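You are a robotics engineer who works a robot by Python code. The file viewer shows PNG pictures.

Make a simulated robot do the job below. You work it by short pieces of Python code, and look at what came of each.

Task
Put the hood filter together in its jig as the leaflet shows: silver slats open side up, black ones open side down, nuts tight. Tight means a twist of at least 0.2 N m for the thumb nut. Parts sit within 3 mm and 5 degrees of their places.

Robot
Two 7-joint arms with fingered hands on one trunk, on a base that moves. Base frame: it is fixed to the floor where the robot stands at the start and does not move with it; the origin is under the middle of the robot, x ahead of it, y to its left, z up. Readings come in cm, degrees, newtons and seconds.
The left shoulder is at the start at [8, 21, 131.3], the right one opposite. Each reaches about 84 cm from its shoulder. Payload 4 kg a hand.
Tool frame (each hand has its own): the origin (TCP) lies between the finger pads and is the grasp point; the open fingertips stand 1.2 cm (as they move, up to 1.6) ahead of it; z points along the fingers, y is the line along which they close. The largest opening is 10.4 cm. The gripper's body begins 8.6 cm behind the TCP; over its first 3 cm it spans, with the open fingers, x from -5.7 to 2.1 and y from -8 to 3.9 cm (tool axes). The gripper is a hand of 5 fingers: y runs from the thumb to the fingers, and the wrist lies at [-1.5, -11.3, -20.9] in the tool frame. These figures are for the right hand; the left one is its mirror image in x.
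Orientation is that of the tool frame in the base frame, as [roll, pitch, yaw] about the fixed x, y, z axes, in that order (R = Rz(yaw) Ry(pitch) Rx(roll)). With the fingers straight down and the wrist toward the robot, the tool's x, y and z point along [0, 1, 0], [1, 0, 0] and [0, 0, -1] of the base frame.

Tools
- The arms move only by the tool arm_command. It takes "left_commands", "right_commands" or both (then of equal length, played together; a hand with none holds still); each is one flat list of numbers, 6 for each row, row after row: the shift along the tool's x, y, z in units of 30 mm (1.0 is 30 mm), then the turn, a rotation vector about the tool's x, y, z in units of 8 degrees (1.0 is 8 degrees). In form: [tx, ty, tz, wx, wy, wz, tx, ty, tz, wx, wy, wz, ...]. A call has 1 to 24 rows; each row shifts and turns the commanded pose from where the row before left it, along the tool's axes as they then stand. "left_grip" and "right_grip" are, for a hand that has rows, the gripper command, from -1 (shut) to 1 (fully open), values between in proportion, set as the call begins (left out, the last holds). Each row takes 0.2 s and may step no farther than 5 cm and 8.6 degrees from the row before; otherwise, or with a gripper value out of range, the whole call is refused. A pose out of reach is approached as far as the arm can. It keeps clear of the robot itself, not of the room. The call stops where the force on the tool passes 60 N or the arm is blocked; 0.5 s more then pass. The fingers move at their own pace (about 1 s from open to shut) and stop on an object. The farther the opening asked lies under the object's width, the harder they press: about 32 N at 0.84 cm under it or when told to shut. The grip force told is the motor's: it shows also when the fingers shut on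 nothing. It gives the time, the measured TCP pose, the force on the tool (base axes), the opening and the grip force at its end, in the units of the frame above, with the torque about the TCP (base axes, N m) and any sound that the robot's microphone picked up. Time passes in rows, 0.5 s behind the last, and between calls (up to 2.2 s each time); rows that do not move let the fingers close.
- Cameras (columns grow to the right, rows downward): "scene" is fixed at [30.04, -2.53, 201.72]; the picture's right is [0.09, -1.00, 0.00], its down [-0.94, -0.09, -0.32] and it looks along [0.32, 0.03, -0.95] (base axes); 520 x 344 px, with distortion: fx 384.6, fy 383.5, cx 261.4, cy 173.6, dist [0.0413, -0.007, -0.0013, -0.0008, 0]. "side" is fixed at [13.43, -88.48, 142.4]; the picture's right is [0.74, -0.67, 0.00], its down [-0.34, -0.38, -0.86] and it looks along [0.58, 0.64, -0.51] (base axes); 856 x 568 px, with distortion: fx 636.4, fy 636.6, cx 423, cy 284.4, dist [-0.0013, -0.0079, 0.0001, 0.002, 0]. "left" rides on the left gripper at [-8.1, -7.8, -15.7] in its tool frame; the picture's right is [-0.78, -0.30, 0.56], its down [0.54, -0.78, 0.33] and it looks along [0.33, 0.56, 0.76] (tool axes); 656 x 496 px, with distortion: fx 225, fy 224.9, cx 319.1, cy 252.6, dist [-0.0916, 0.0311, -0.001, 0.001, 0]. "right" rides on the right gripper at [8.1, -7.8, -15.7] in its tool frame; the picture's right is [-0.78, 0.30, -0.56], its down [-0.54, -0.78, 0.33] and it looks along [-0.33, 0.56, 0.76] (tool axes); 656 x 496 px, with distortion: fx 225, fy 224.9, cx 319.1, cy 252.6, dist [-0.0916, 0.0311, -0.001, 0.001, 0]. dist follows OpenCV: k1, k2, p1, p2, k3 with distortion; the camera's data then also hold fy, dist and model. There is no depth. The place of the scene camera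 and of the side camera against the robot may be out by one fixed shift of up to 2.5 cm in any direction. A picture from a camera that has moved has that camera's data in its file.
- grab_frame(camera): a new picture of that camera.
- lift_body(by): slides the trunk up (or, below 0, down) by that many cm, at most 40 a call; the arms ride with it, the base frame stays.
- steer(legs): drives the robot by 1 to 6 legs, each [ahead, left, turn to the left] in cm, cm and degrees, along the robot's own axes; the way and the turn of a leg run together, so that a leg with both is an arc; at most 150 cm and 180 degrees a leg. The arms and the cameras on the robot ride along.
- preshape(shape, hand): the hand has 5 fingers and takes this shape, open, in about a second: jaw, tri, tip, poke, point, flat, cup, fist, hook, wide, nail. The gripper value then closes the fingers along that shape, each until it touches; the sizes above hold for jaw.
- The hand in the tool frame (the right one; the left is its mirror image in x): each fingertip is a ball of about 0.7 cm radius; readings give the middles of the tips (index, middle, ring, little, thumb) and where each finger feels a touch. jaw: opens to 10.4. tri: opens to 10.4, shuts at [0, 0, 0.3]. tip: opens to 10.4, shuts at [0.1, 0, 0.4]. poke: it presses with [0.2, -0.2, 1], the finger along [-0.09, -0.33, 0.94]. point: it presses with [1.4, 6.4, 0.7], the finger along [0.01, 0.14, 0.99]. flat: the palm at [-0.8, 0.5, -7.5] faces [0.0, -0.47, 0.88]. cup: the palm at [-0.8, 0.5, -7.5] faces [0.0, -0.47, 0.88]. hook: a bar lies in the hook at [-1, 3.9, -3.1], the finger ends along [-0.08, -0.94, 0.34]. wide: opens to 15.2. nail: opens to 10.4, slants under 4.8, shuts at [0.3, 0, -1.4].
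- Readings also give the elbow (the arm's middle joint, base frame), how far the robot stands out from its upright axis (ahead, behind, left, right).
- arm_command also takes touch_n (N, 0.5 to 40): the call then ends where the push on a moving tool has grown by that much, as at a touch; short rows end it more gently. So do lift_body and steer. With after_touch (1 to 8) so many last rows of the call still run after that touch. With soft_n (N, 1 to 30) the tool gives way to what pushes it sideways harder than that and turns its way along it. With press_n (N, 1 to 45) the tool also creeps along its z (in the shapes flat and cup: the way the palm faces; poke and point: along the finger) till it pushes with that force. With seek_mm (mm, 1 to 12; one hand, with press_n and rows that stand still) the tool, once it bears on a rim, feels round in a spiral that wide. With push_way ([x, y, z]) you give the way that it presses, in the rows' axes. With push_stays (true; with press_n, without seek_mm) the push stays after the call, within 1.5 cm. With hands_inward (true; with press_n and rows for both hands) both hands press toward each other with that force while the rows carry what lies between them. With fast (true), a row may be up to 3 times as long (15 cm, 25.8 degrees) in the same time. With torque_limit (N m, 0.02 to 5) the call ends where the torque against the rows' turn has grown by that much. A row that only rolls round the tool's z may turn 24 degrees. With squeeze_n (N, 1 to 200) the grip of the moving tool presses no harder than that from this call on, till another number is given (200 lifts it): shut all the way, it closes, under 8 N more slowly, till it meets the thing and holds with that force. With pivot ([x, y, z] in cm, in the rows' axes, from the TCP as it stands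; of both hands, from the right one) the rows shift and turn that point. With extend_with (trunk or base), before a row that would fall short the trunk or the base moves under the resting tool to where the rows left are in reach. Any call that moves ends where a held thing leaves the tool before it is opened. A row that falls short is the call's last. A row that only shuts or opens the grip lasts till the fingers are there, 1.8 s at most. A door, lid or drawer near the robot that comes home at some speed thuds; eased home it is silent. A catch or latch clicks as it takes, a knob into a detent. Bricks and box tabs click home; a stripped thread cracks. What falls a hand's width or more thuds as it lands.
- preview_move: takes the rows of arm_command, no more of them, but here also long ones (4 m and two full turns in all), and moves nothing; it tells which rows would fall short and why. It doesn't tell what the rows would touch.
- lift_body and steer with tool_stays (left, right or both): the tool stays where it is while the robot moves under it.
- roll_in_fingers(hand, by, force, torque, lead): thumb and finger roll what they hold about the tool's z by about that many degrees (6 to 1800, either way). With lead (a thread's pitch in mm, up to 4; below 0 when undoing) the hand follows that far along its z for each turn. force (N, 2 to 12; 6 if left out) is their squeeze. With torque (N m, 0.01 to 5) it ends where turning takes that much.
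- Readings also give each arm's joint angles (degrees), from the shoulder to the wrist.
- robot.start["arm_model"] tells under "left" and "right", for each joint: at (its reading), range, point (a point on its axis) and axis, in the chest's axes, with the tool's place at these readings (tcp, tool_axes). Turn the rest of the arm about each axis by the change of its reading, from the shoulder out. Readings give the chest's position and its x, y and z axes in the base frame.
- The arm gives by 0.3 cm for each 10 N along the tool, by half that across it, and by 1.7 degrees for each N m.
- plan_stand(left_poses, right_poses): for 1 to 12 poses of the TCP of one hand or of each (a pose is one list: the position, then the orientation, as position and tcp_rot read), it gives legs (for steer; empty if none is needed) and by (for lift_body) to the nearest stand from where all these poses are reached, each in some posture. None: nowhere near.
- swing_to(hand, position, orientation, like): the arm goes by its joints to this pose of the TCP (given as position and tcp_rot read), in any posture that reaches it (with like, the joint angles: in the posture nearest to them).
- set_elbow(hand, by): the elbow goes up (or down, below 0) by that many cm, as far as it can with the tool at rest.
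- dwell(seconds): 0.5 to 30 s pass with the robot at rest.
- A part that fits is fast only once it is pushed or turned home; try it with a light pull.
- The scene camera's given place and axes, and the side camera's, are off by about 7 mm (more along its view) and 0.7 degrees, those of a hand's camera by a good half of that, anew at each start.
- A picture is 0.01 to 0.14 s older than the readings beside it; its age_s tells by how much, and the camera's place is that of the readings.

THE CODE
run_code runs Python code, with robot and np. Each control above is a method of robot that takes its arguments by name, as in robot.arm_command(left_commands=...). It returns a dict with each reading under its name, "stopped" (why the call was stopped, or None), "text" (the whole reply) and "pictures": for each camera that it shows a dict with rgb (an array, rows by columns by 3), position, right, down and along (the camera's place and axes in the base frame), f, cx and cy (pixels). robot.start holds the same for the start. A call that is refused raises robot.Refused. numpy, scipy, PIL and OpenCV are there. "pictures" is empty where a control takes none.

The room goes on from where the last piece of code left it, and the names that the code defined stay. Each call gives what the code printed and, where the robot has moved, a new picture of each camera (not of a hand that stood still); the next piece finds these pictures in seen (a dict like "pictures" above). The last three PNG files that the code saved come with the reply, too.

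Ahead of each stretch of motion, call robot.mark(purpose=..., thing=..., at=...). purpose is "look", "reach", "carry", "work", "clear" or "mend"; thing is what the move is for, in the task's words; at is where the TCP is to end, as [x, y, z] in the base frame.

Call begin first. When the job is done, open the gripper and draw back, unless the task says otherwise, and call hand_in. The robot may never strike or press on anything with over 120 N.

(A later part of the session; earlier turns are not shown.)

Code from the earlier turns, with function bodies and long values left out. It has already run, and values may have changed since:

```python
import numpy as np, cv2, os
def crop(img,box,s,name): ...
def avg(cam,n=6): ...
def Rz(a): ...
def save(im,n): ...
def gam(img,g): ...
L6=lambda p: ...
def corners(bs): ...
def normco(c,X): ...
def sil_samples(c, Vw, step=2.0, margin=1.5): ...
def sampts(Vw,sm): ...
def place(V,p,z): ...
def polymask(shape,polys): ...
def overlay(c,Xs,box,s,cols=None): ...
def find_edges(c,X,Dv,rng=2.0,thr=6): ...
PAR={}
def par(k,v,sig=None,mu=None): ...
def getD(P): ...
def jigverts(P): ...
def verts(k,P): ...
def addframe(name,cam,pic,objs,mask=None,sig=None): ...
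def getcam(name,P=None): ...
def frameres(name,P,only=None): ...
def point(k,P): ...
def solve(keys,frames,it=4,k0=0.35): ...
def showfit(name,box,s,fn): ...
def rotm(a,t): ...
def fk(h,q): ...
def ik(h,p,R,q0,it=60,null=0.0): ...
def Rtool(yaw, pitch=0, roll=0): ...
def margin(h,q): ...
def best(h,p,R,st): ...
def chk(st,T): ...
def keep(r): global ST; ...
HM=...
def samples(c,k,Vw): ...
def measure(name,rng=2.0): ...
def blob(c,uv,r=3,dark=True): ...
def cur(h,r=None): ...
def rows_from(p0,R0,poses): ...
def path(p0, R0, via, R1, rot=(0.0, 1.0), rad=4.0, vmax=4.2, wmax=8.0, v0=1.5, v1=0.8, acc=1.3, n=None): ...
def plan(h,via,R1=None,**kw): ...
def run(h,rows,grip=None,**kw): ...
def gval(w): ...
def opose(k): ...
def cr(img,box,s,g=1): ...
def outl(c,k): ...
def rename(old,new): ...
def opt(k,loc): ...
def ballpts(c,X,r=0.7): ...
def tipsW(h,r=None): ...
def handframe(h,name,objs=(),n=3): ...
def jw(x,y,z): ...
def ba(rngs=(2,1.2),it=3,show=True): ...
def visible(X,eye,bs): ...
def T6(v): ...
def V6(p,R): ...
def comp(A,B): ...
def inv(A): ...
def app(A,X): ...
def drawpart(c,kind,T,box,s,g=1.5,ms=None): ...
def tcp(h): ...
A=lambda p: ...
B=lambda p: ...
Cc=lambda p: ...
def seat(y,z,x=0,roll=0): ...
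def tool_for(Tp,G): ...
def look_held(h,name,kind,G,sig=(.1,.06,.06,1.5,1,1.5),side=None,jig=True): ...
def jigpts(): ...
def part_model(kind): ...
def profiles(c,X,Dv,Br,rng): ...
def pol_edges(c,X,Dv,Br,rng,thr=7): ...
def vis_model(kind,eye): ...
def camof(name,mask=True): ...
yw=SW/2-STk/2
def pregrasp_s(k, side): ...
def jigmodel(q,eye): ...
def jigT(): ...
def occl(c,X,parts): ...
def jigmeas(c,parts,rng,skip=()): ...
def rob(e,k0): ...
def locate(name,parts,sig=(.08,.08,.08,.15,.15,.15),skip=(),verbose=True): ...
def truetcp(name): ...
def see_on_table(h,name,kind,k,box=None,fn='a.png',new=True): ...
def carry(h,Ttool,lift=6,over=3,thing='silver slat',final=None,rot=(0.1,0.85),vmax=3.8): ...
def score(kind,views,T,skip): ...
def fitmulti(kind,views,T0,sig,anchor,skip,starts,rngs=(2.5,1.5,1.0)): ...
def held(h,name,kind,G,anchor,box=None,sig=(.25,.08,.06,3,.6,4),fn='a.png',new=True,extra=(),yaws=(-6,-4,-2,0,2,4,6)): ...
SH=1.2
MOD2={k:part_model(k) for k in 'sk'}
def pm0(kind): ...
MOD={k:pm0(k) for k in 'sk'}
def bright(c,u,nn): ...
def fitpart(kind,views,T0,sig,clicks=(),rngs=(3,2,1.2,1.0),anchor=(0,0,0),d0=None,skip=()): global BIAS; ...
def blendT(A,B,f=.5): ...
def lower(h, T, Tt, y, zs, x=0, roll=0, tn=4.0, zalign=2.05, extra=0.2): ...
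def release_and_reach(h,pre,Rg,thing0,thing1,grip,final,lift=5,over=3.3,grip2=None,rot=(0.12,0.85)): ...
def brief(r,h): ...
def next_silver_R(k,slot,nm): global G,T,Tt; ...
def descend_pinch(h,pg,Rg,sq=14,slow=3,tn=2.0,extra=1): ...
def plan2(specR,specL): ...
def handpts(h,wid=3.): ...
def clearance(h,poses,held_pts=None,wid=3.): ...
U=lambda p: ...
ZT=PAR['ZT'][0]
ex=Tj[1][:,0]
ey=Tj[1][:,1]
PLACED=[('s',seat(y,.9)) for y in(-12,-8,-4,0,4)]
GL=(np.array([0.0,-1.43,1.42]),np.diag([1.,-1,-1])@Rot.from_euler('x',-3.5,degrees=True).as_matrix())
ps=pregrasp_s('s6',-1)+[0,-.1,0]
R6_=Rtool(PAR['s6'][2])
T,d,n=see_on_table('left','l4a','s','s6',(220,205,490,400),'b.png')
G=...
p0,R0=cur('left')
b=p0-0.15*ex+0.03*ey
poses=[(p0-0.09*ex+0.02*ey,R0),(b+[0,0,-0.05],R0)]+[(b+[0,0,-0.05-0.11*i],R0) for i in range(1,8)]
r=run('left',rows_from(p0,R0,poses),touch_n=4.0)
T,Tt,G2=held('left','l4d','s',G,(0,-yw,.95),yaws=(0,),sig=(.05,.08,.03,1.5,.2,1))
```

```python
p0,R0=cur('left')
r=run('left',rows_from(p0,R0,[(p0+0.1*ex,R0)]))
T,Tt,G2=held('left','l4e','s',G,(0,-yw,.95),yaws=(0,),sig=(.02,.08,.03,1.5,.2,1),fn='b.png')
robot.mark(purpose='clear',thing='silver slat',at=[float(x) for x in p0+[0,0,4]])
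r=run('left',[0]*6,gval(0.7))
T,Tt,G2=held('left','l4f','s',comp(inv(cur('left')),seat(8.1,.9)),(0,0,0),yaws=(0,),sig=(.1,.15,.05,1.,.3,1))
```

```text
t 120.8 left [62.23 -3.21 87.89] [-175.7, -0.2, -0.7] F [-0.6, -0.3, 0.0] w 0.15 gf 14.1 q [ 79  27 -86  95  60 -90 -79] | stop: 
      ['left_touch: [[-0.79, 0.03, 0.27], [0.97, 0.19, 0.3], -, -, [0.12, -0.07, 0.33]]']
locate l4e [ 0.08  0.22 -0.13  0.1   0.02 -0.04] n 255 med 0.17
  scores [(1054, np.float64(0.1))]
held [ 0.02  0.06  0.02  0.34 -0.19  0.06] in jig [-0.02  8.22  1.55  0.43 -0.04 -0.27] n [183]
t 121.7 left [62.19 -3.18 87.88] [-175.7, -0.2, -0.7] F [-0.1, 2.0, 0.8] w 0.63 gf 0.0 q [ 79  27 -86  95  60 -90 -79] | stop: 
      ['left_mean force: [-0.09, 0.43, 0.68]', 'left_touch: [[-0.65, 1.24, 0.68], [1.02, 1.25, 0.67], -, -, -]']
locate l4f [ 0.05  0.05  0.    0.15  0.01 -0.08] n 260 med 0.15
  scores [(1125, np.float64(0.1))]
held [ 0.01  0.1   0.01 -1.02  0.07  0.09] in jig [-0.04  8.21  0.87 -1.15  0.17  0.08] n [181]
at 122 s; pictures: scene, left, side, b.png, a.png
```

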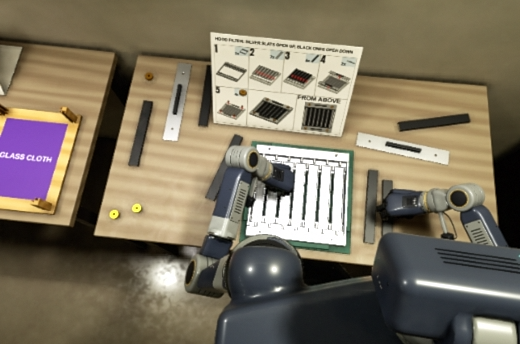

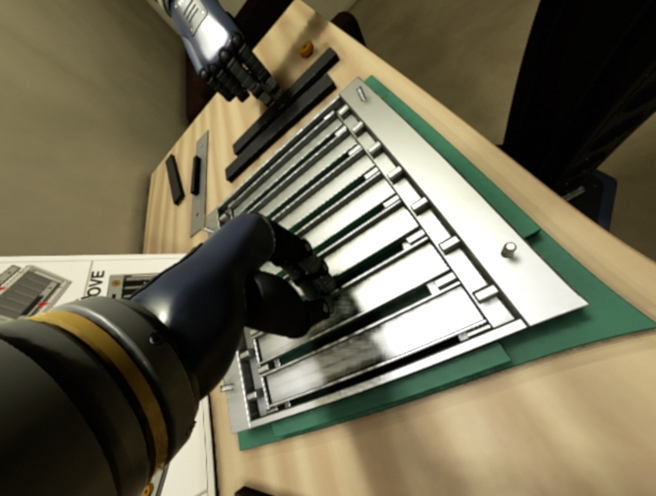

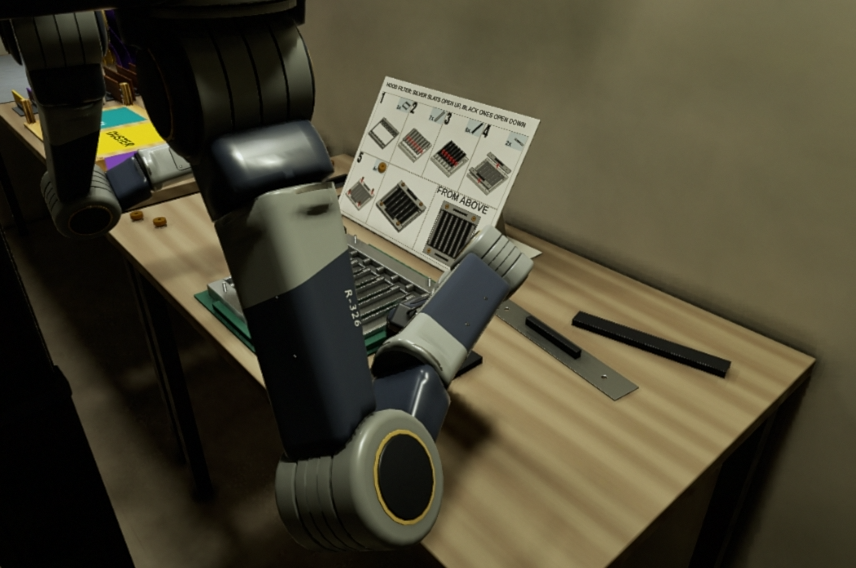

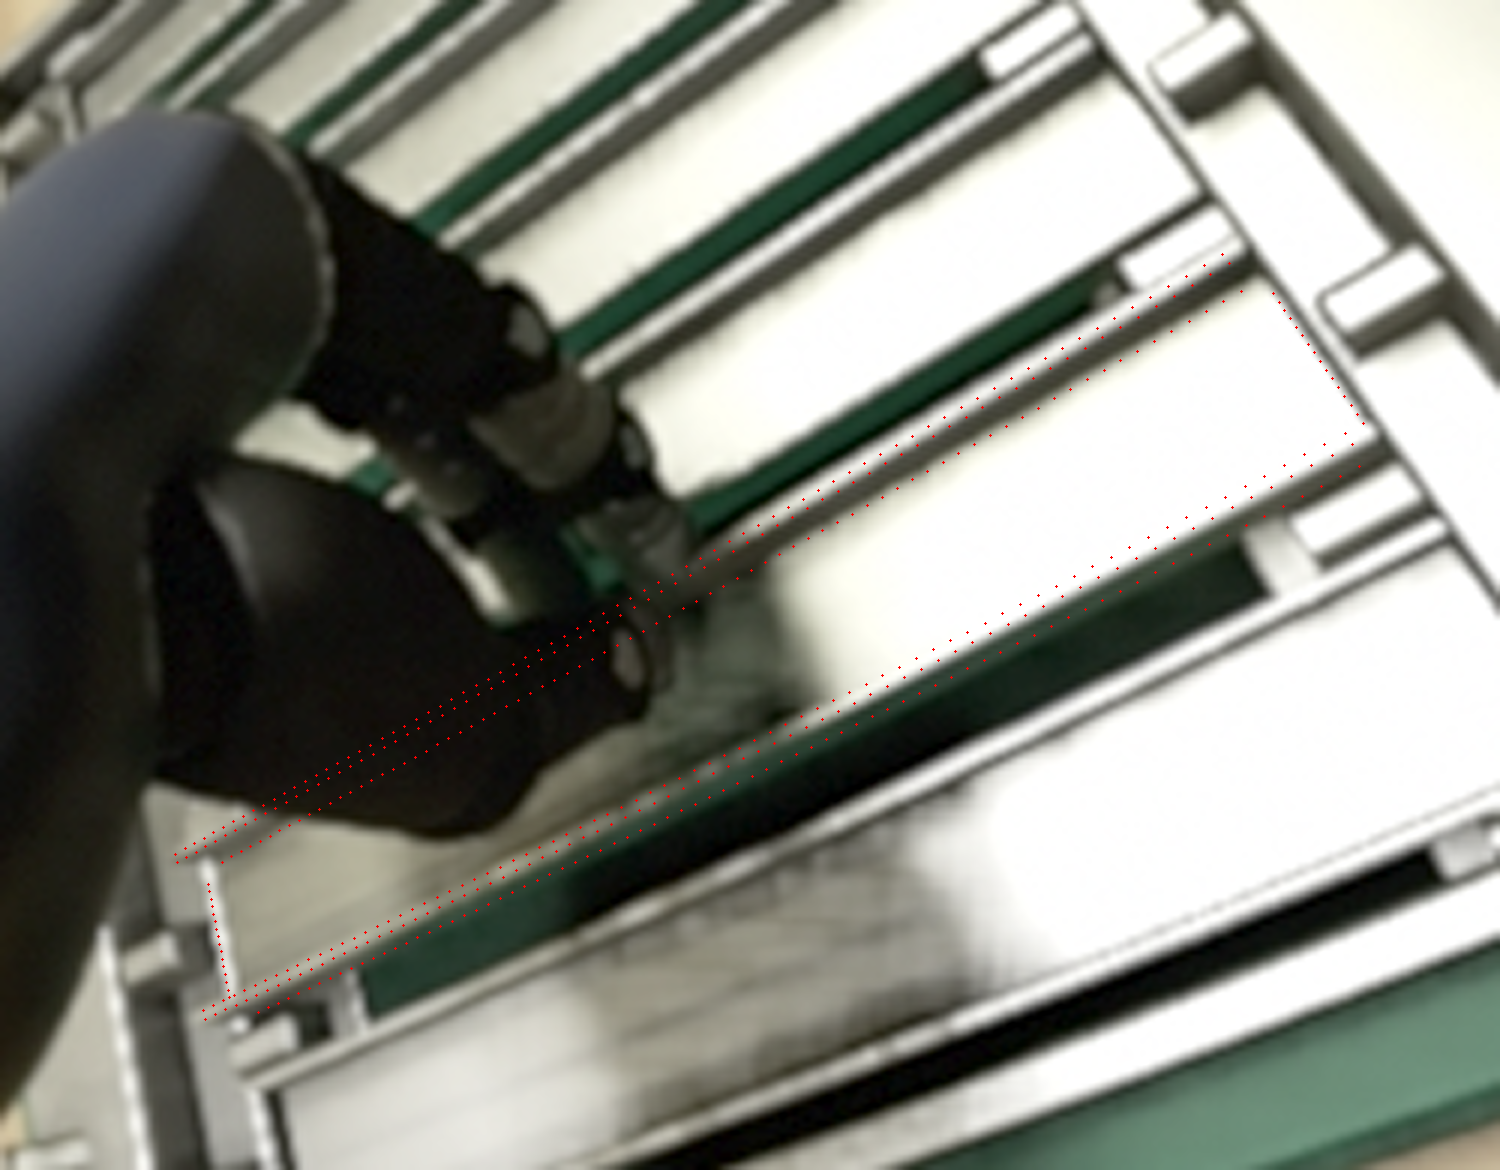

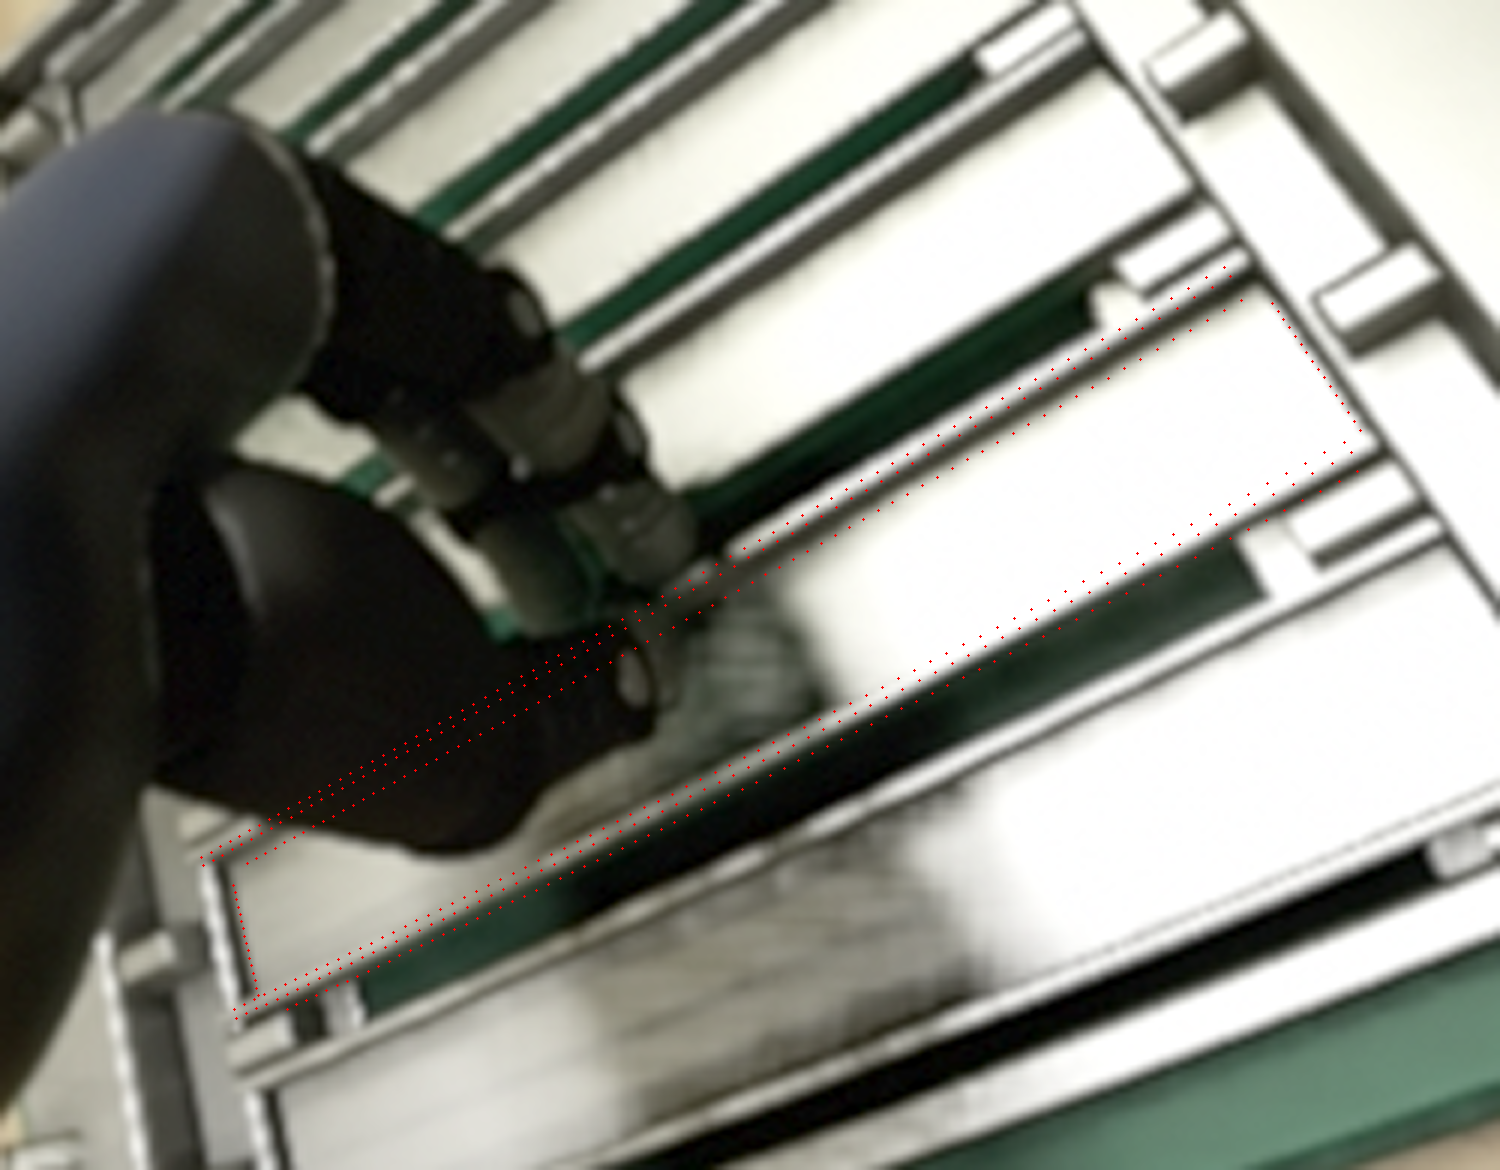

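```python
PLACED.append(('s',seat(8,.9)))
pk3=np.r_[PAR['k3'][:2],86.5]
p0,R0=cur('left')
robot.mark(purpose='clear',thing='silver slat',at=[float(x) for x in pk3+[0,0,2.4]])
r=run('left',plan('left',[p0+[0,0.15,4.5],pk3+[0,0,5.6],pk3+[0,0,2.4]],Rtool(PAR['k3'][2]),rot=(.15,.85),rad=[3,3],v0=.6,vmax=3.8))
T,d,n=see_on_table('right','r16a','k','k1',(150,185,420,400),'b.png')
c=getcam('r16a');print([np.sum(m) for m in [1]])
sc=avg('scene',3);crop(sc['rgb'],(230,130,365,262),8,'c.png')
```

```text
t 124.0 left [69.17 14.35 88.92] [179.9, 0.0, -16.8] F [0.1, 0.8, 0.5] w 0.46 gf 0.1 q [  59   53  -68   52   80 -100 -118] | stop: 
seen k1 [ 0.02 -0.15 -0.   -0.    0.    0.03] [ 57.43 -36.87  84.98  -0.     0.    -1.52] n 79
[np.int64(1)]
at 124 s; pictures: scene, left, side, b.png, c.png
```

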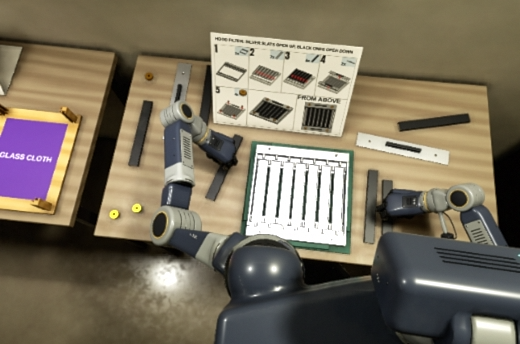

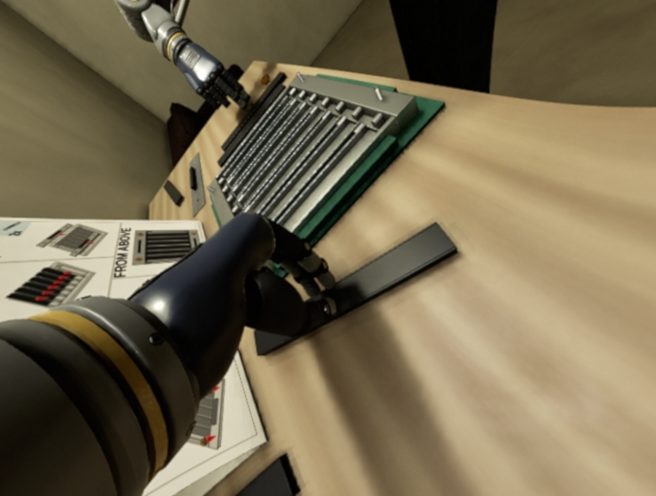

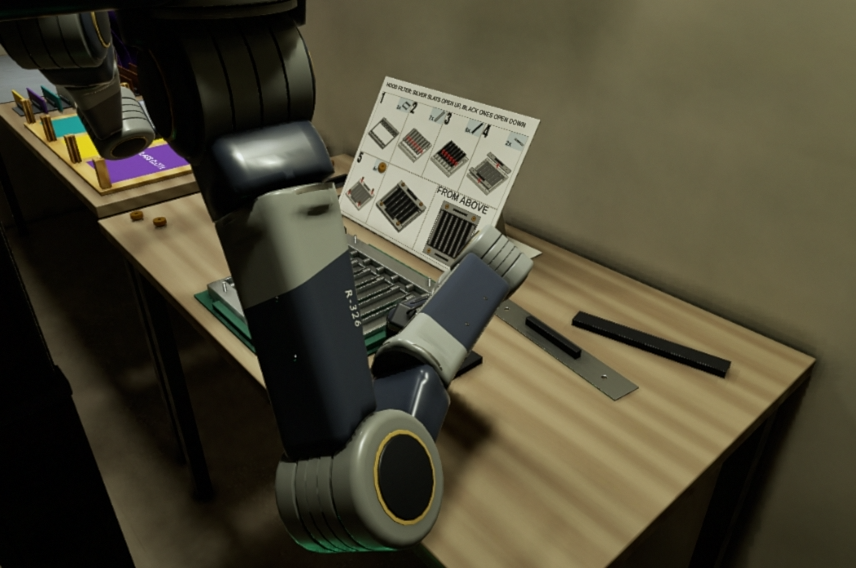

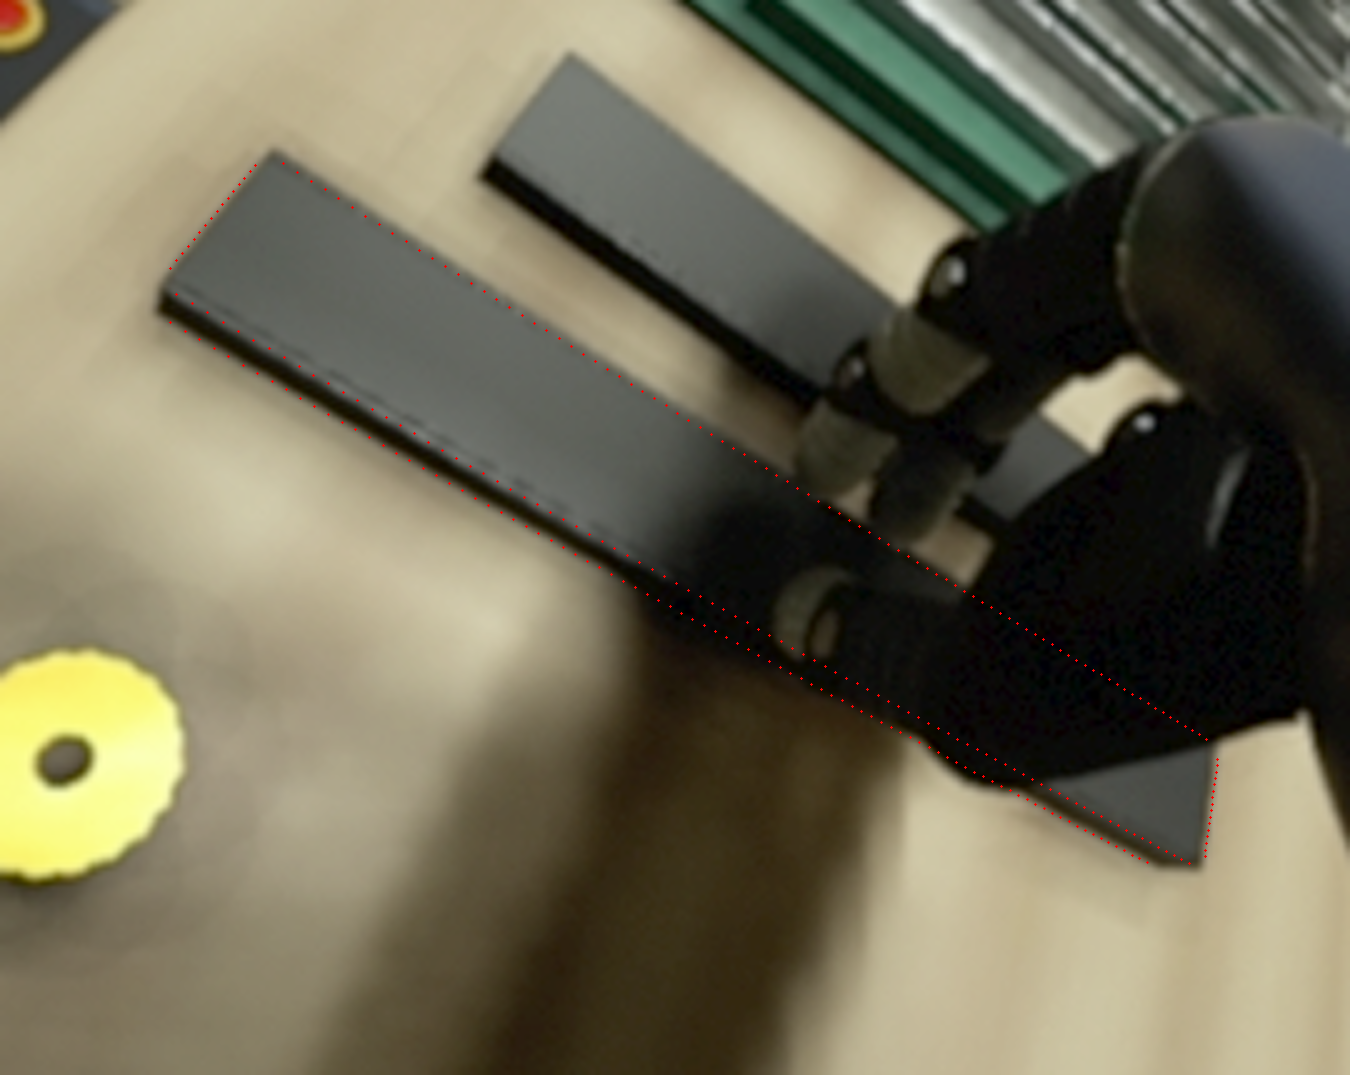

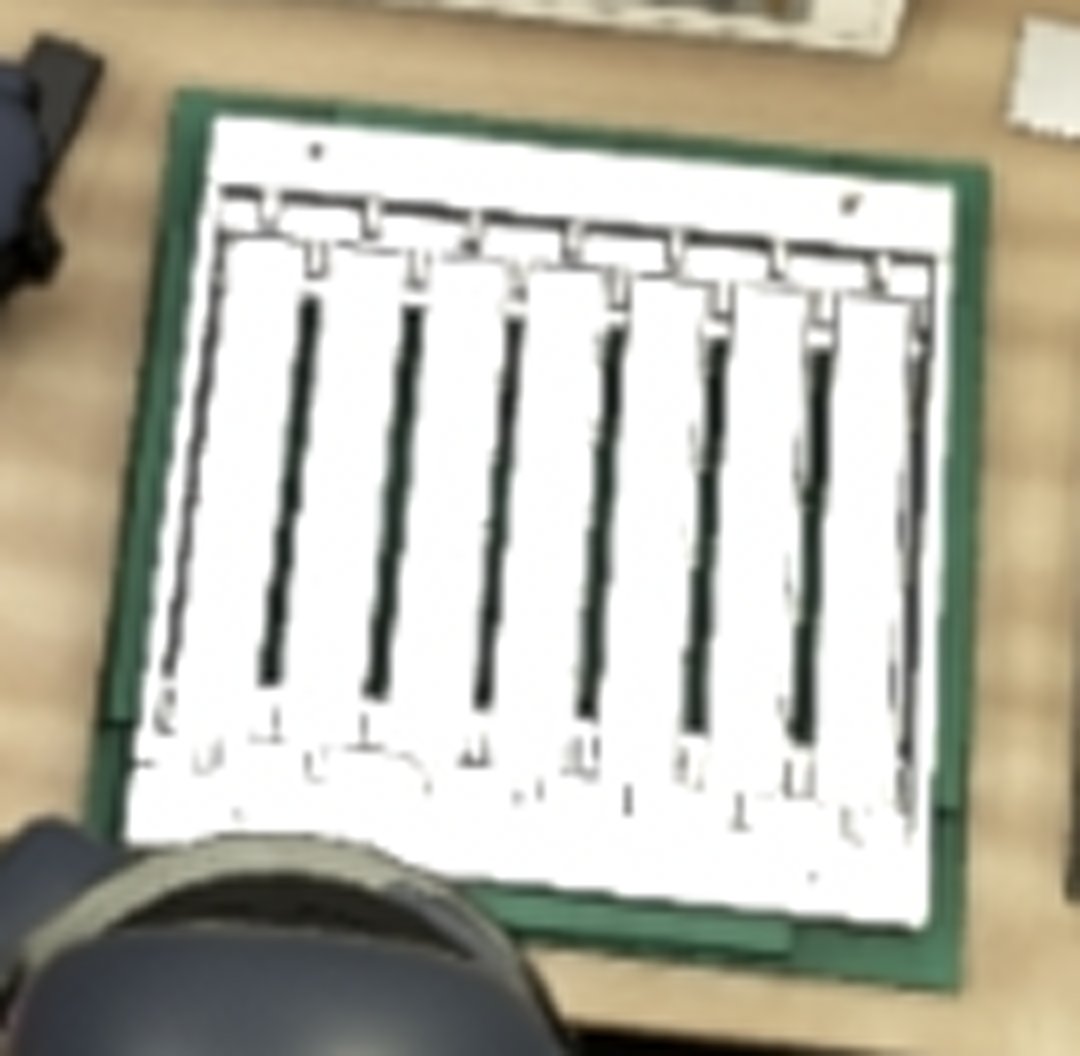

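```python
def add_k_edges():
    X,Dv,bs,Br,tag=MOD2['k']; xs=np.arange(-11.2,11.21,.25)
    for j,s in((4,-1),(5,1)):
        X=np.vstack([X,[(x,s*1.4,SH) for x in xs]]);Dv=np.vstack([Dv,[(1,0,0)]*len(xs)]);Br=np.vstack([Br,[(0,-s,0)]*len(xs)]);tag=np.r_[tag,[j]*len(xs)]
    MOD2['k']=(X,Dv,bs,Br,tag);MOD['k']=(X,Dv,bs)
add_k_edges()
_vm=vis_model
def vis_model(kind,eye):
    v_=_vm(kind,eye) if kind=='s' else None
    if kind=='k':
        X,Dv,bs,Br,tag=MOD2[kind]; v_=visible(X,eye,bs); near=np.sign(eye[1]); sy=np.sign(X[:,1])
        if abs(eye[1])>2.5:
            v_&=~((tag<2)&(sy==near)); v_&=~((tag>=4)&(tag<6)&(sy!=near)); v_&=~((tag>=2)&(tag<4)&(sy!=near))
        else: v_&=(tag<2)|(tag==10)
        v_&=~((tag==10)&(X[:,0]*np.sign(eye[0])>0)&(abs(eye[0])>11.5))
    return v_
T,d,n=see_on_table('right','r16a','k','k1',new=False)
pg=app(T,[0,0,1.5]);Rg=Rtool(180+V6(*T)[5])
robot.mark(purpose='reach',thing='black slat',at=[float(x) for x in pg])
p0,R0=cur('right')
zs=np.array([1.75,1.4,1.0,.65,.4,.25,.12,0])
poses=[(np.r_[p0[:2]+(pg[:2]-p0[:2])*min(1,(i+1)/2),pg[2]+z_],Rg) for i,z_ in enumerate(zs)]
r=run('right',rows_from(p0,R0,poses),gval(3.7),touch_n=2);print(r['right_fingertips'])
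c=handframe('right','r16b',[],2);c['rgb']=gam(c['rgb'],2.2)
save(overlay(c,[ballpts(c,X) for X in tipsW('right')[[0,1,4]]],(170,200,420,390),6),'a.png')
```

```text
seen k1 [ 0.02 -0.17  0.01  0.01 -0.    0.06] [ 57.43 -36.89  84.99   0.01  -0.    -1.49] n 125
t 126.4 right [ 57.5  -36.83  86.61] [179.8, 0.1, 178.7] F [-0.1, 0.2, -0.5] w 3.65 gf 0.1 q [  94   34 -113  102   66  -74  -72] | stop: stopped in row 8 (right hand): the force on the tool changed by as much as was asked; the commanded pose now l
      ['right_touch: [-, [-0.88, 3.59, 0.48], -, -, -]']
[[0.91, 2.45, 0.39], [-0.91, 2.47, 0.43], [-2.55, -0.66, -5.45], [-3.59, -0.76, -6.13], [0.0, -2.52, 0.23]]
at 126 s; pictures: scene, right, side, a.png
```

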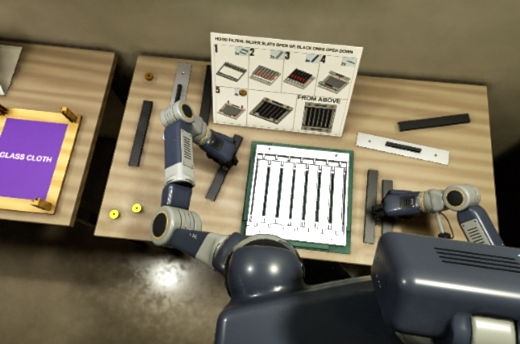

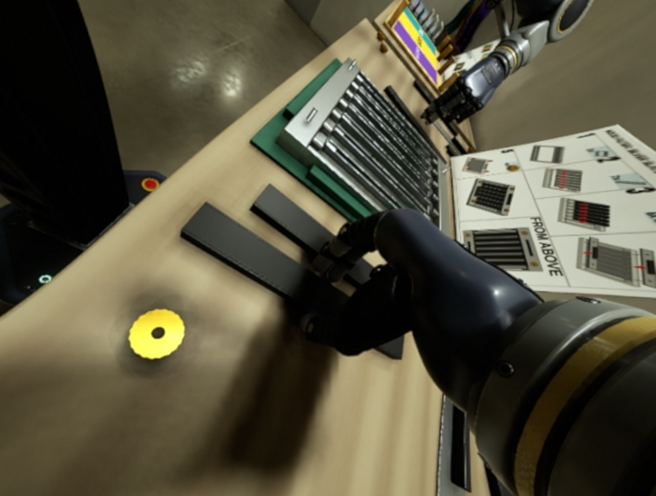

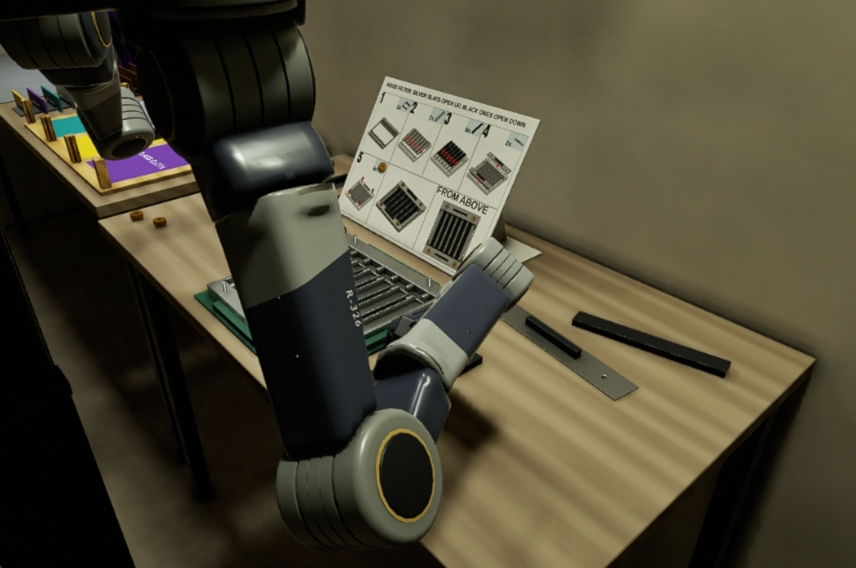

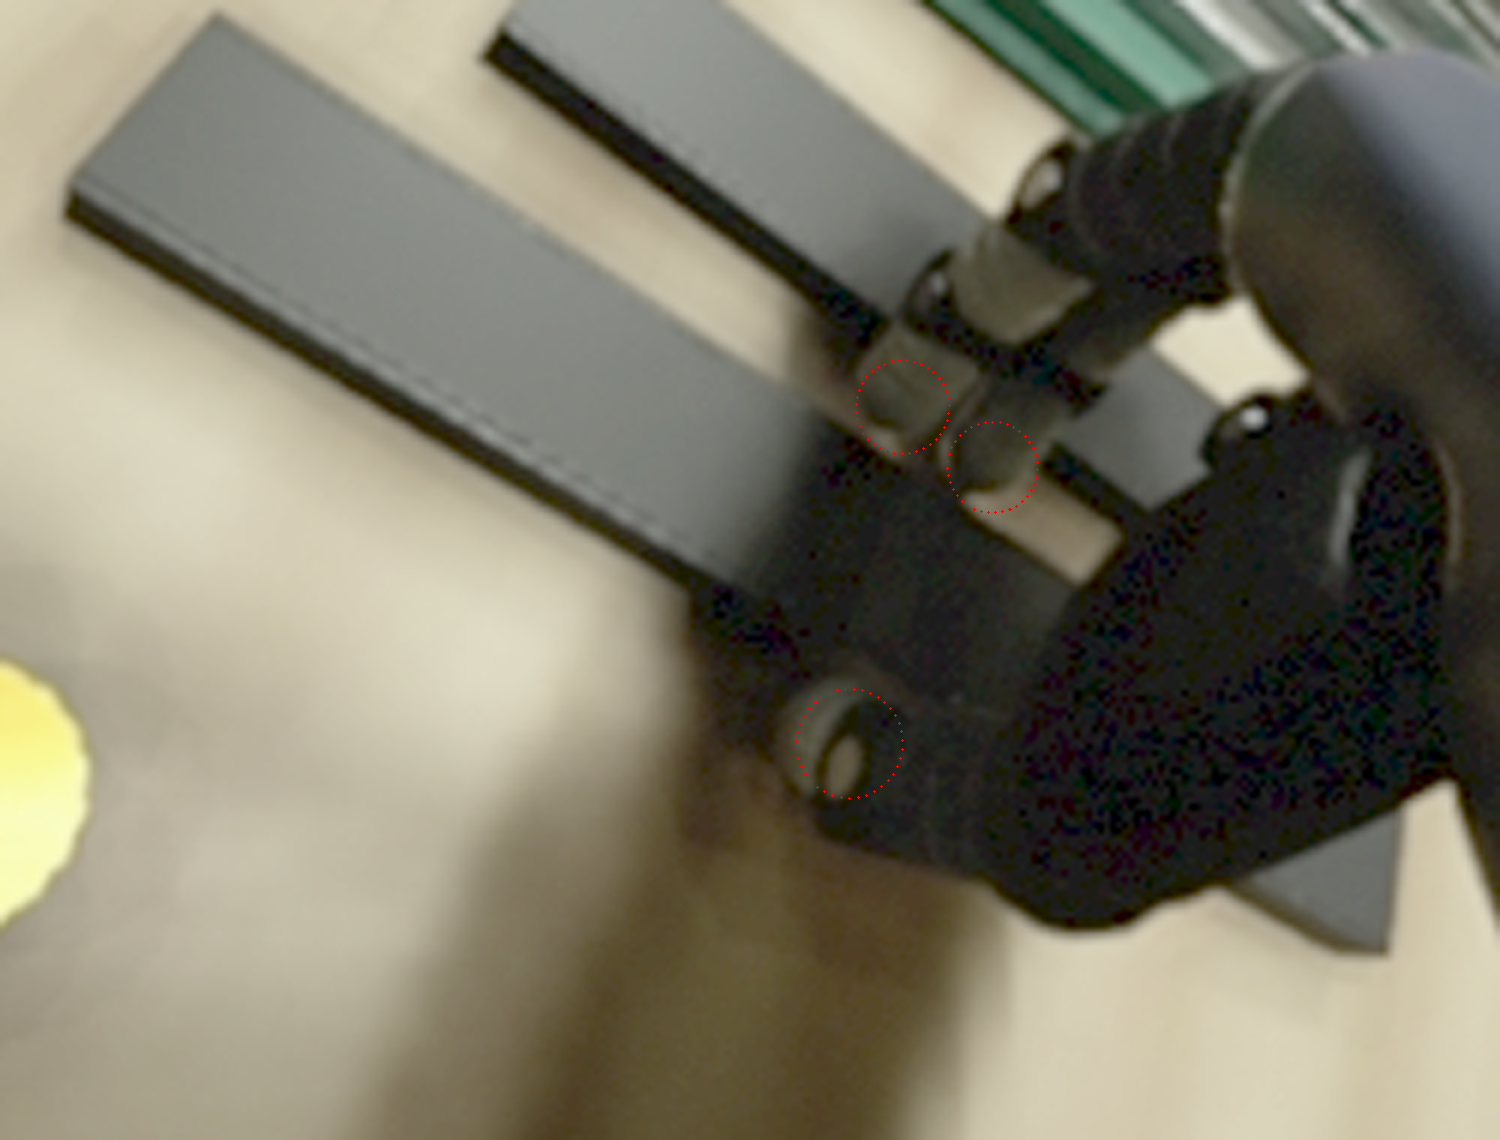

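```python
r=run('right',[0,0,0.15/3,0,0,0]+[0]*6,-1,squeeze_n=12);print(r['right_fingertips'])
T,d,n=see_on_table('right','r16c','k','k1',(150,185,420,400),'b.png')
```

```text
t 128.0 right [ 57.56 -36.72  86.46] [179.8, 0.1, 178.7] F [-0.2, -0.6, 0.6] w 2.68 gf 12.3 q [  94   34 -113  102   66  -74  -72] | stop: 
      ['right_touch: [[0.96, 1.5, 0.32], [-0.95, 1.44, 0.42], -, -, [0.0, -1.47, 0.26]]']
[[0.89, 2.03, 0.29], [-0.86, 1.94, 0.38], [-2.49, -0.76, -6.31], [-3.62, -0.73, -6.73], [0.03, -2.05, 0.33]]
seen k1 [ 0.03 -0.11  0.    0.    0.   -0.71] [ 57.44 -36.82  84.99   0.     0.    -2.26] n 133
at 128 s; pictures: scene, right, side, b.png
```

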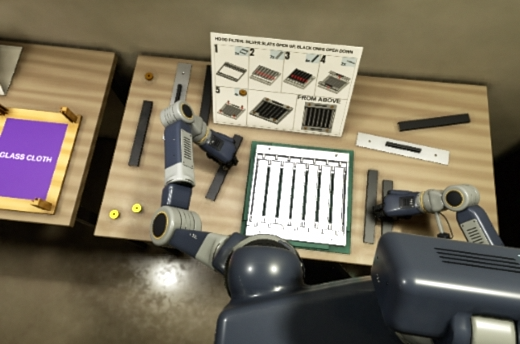

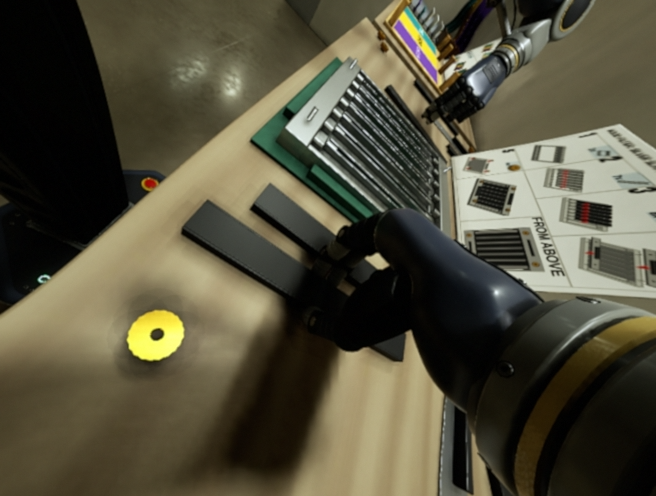

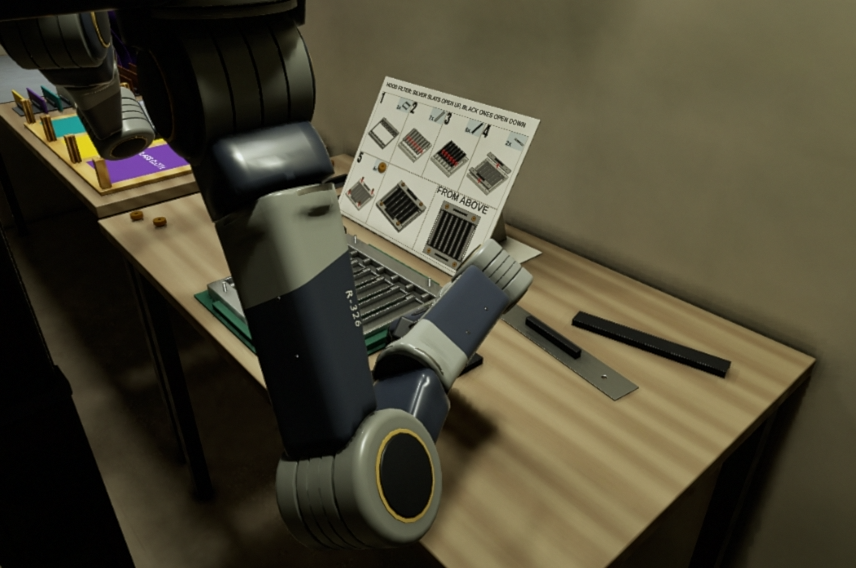

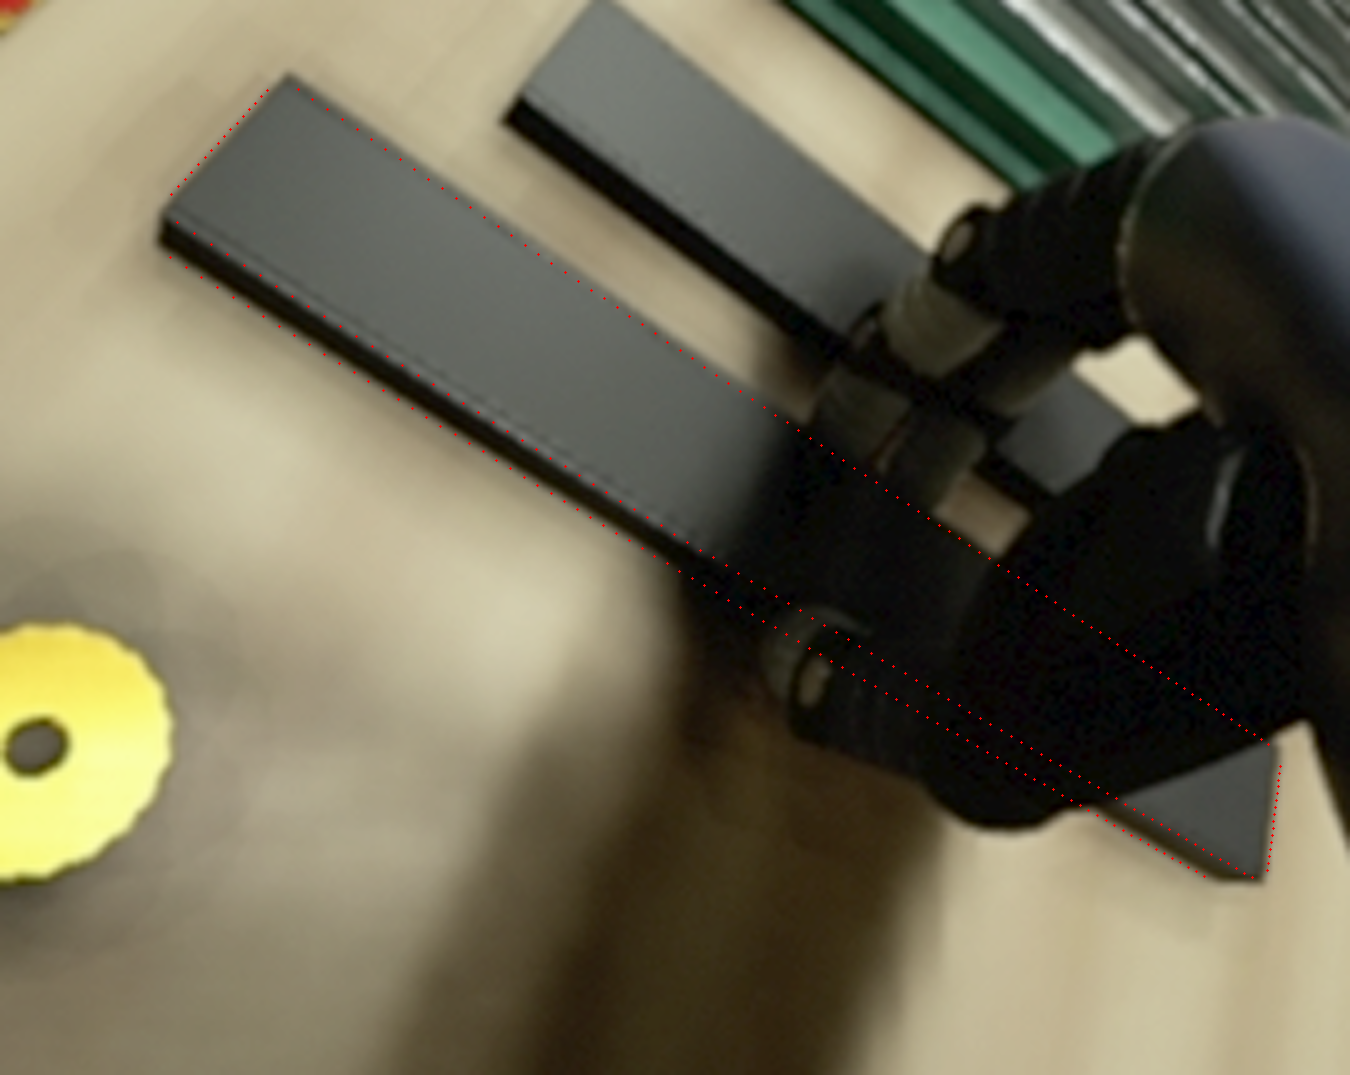

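```python
GK=(np.array([0.08,-0.03,1.46]),np.diag([-1.,1,-1]))
carry('right',tool_for(seat(-2,3.4,-.04),GK),thing='black slat',final=tool_for(seat(-2,1.5),GK)[0],lift=6.5)
HM['right']=polymask((496,656),[[(305,258),(335,222),(400,203),(656,295),(656,496),(470,496),(410,332),(352,356),(298,335),(298,305),(330,300),(340,290),(312,275)]])
T,Tt,G=held('right','r16d','k',GK,(0,0,1.1),sig=(.25,.1,.05,2,.4,4),yaws=(-5,-3.5,-2,-.5,1,3),box=(160,175,420,385));print(ST['right_fingertips'])
sp=avg('side',3);addframe('sideT','side',sp,[]);cs=getcam('sideT');save(drawpart(cs,'k',T,(240,245,440,375),7),'b.png')
```

```text
t 131.4 right [ 61.98 -11.57  89.78] [-179.9, -0.3, 178.7] F [0.0, -0.3, -0.3] w 2.63 gf 12.2 q [ 16  34 -75  87  51 -64 -32] | stop: 
      ['right_touch: [[0.89, 1.54, 0.23], [-0.8, 1.48, 0.28], -, -, [0.0, -1.53, 0.29]]']
locate r16d [-0.18  0.02 -0.03  0.11  0.1   0.02] n 262 med 0.23
  scores [(594, np.float64(-0.6)), (593, np.float64(-0.7)), (496, np.float64(-1.5)), (465, np.float64(0.4)), (190, np.float64(-2.5)), (188, np.float64(-3.7))]
held [ 0.07 -0.14 -0.09 -0.39  0.69 -0.62] in jig [-0.2  -2.12  3.19 -0.36  0.96 -0.54] n [114]
[[0.89, 2.03, 0.29], [-0.86, 1.94, 0.38], [-2.51, -0.51, -6.64], [-3.71, -0.55, -7.08], [0.03, -2.05, 0.33]]
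at 131 s; pictures: scene, right, side, a.png, b.png
```

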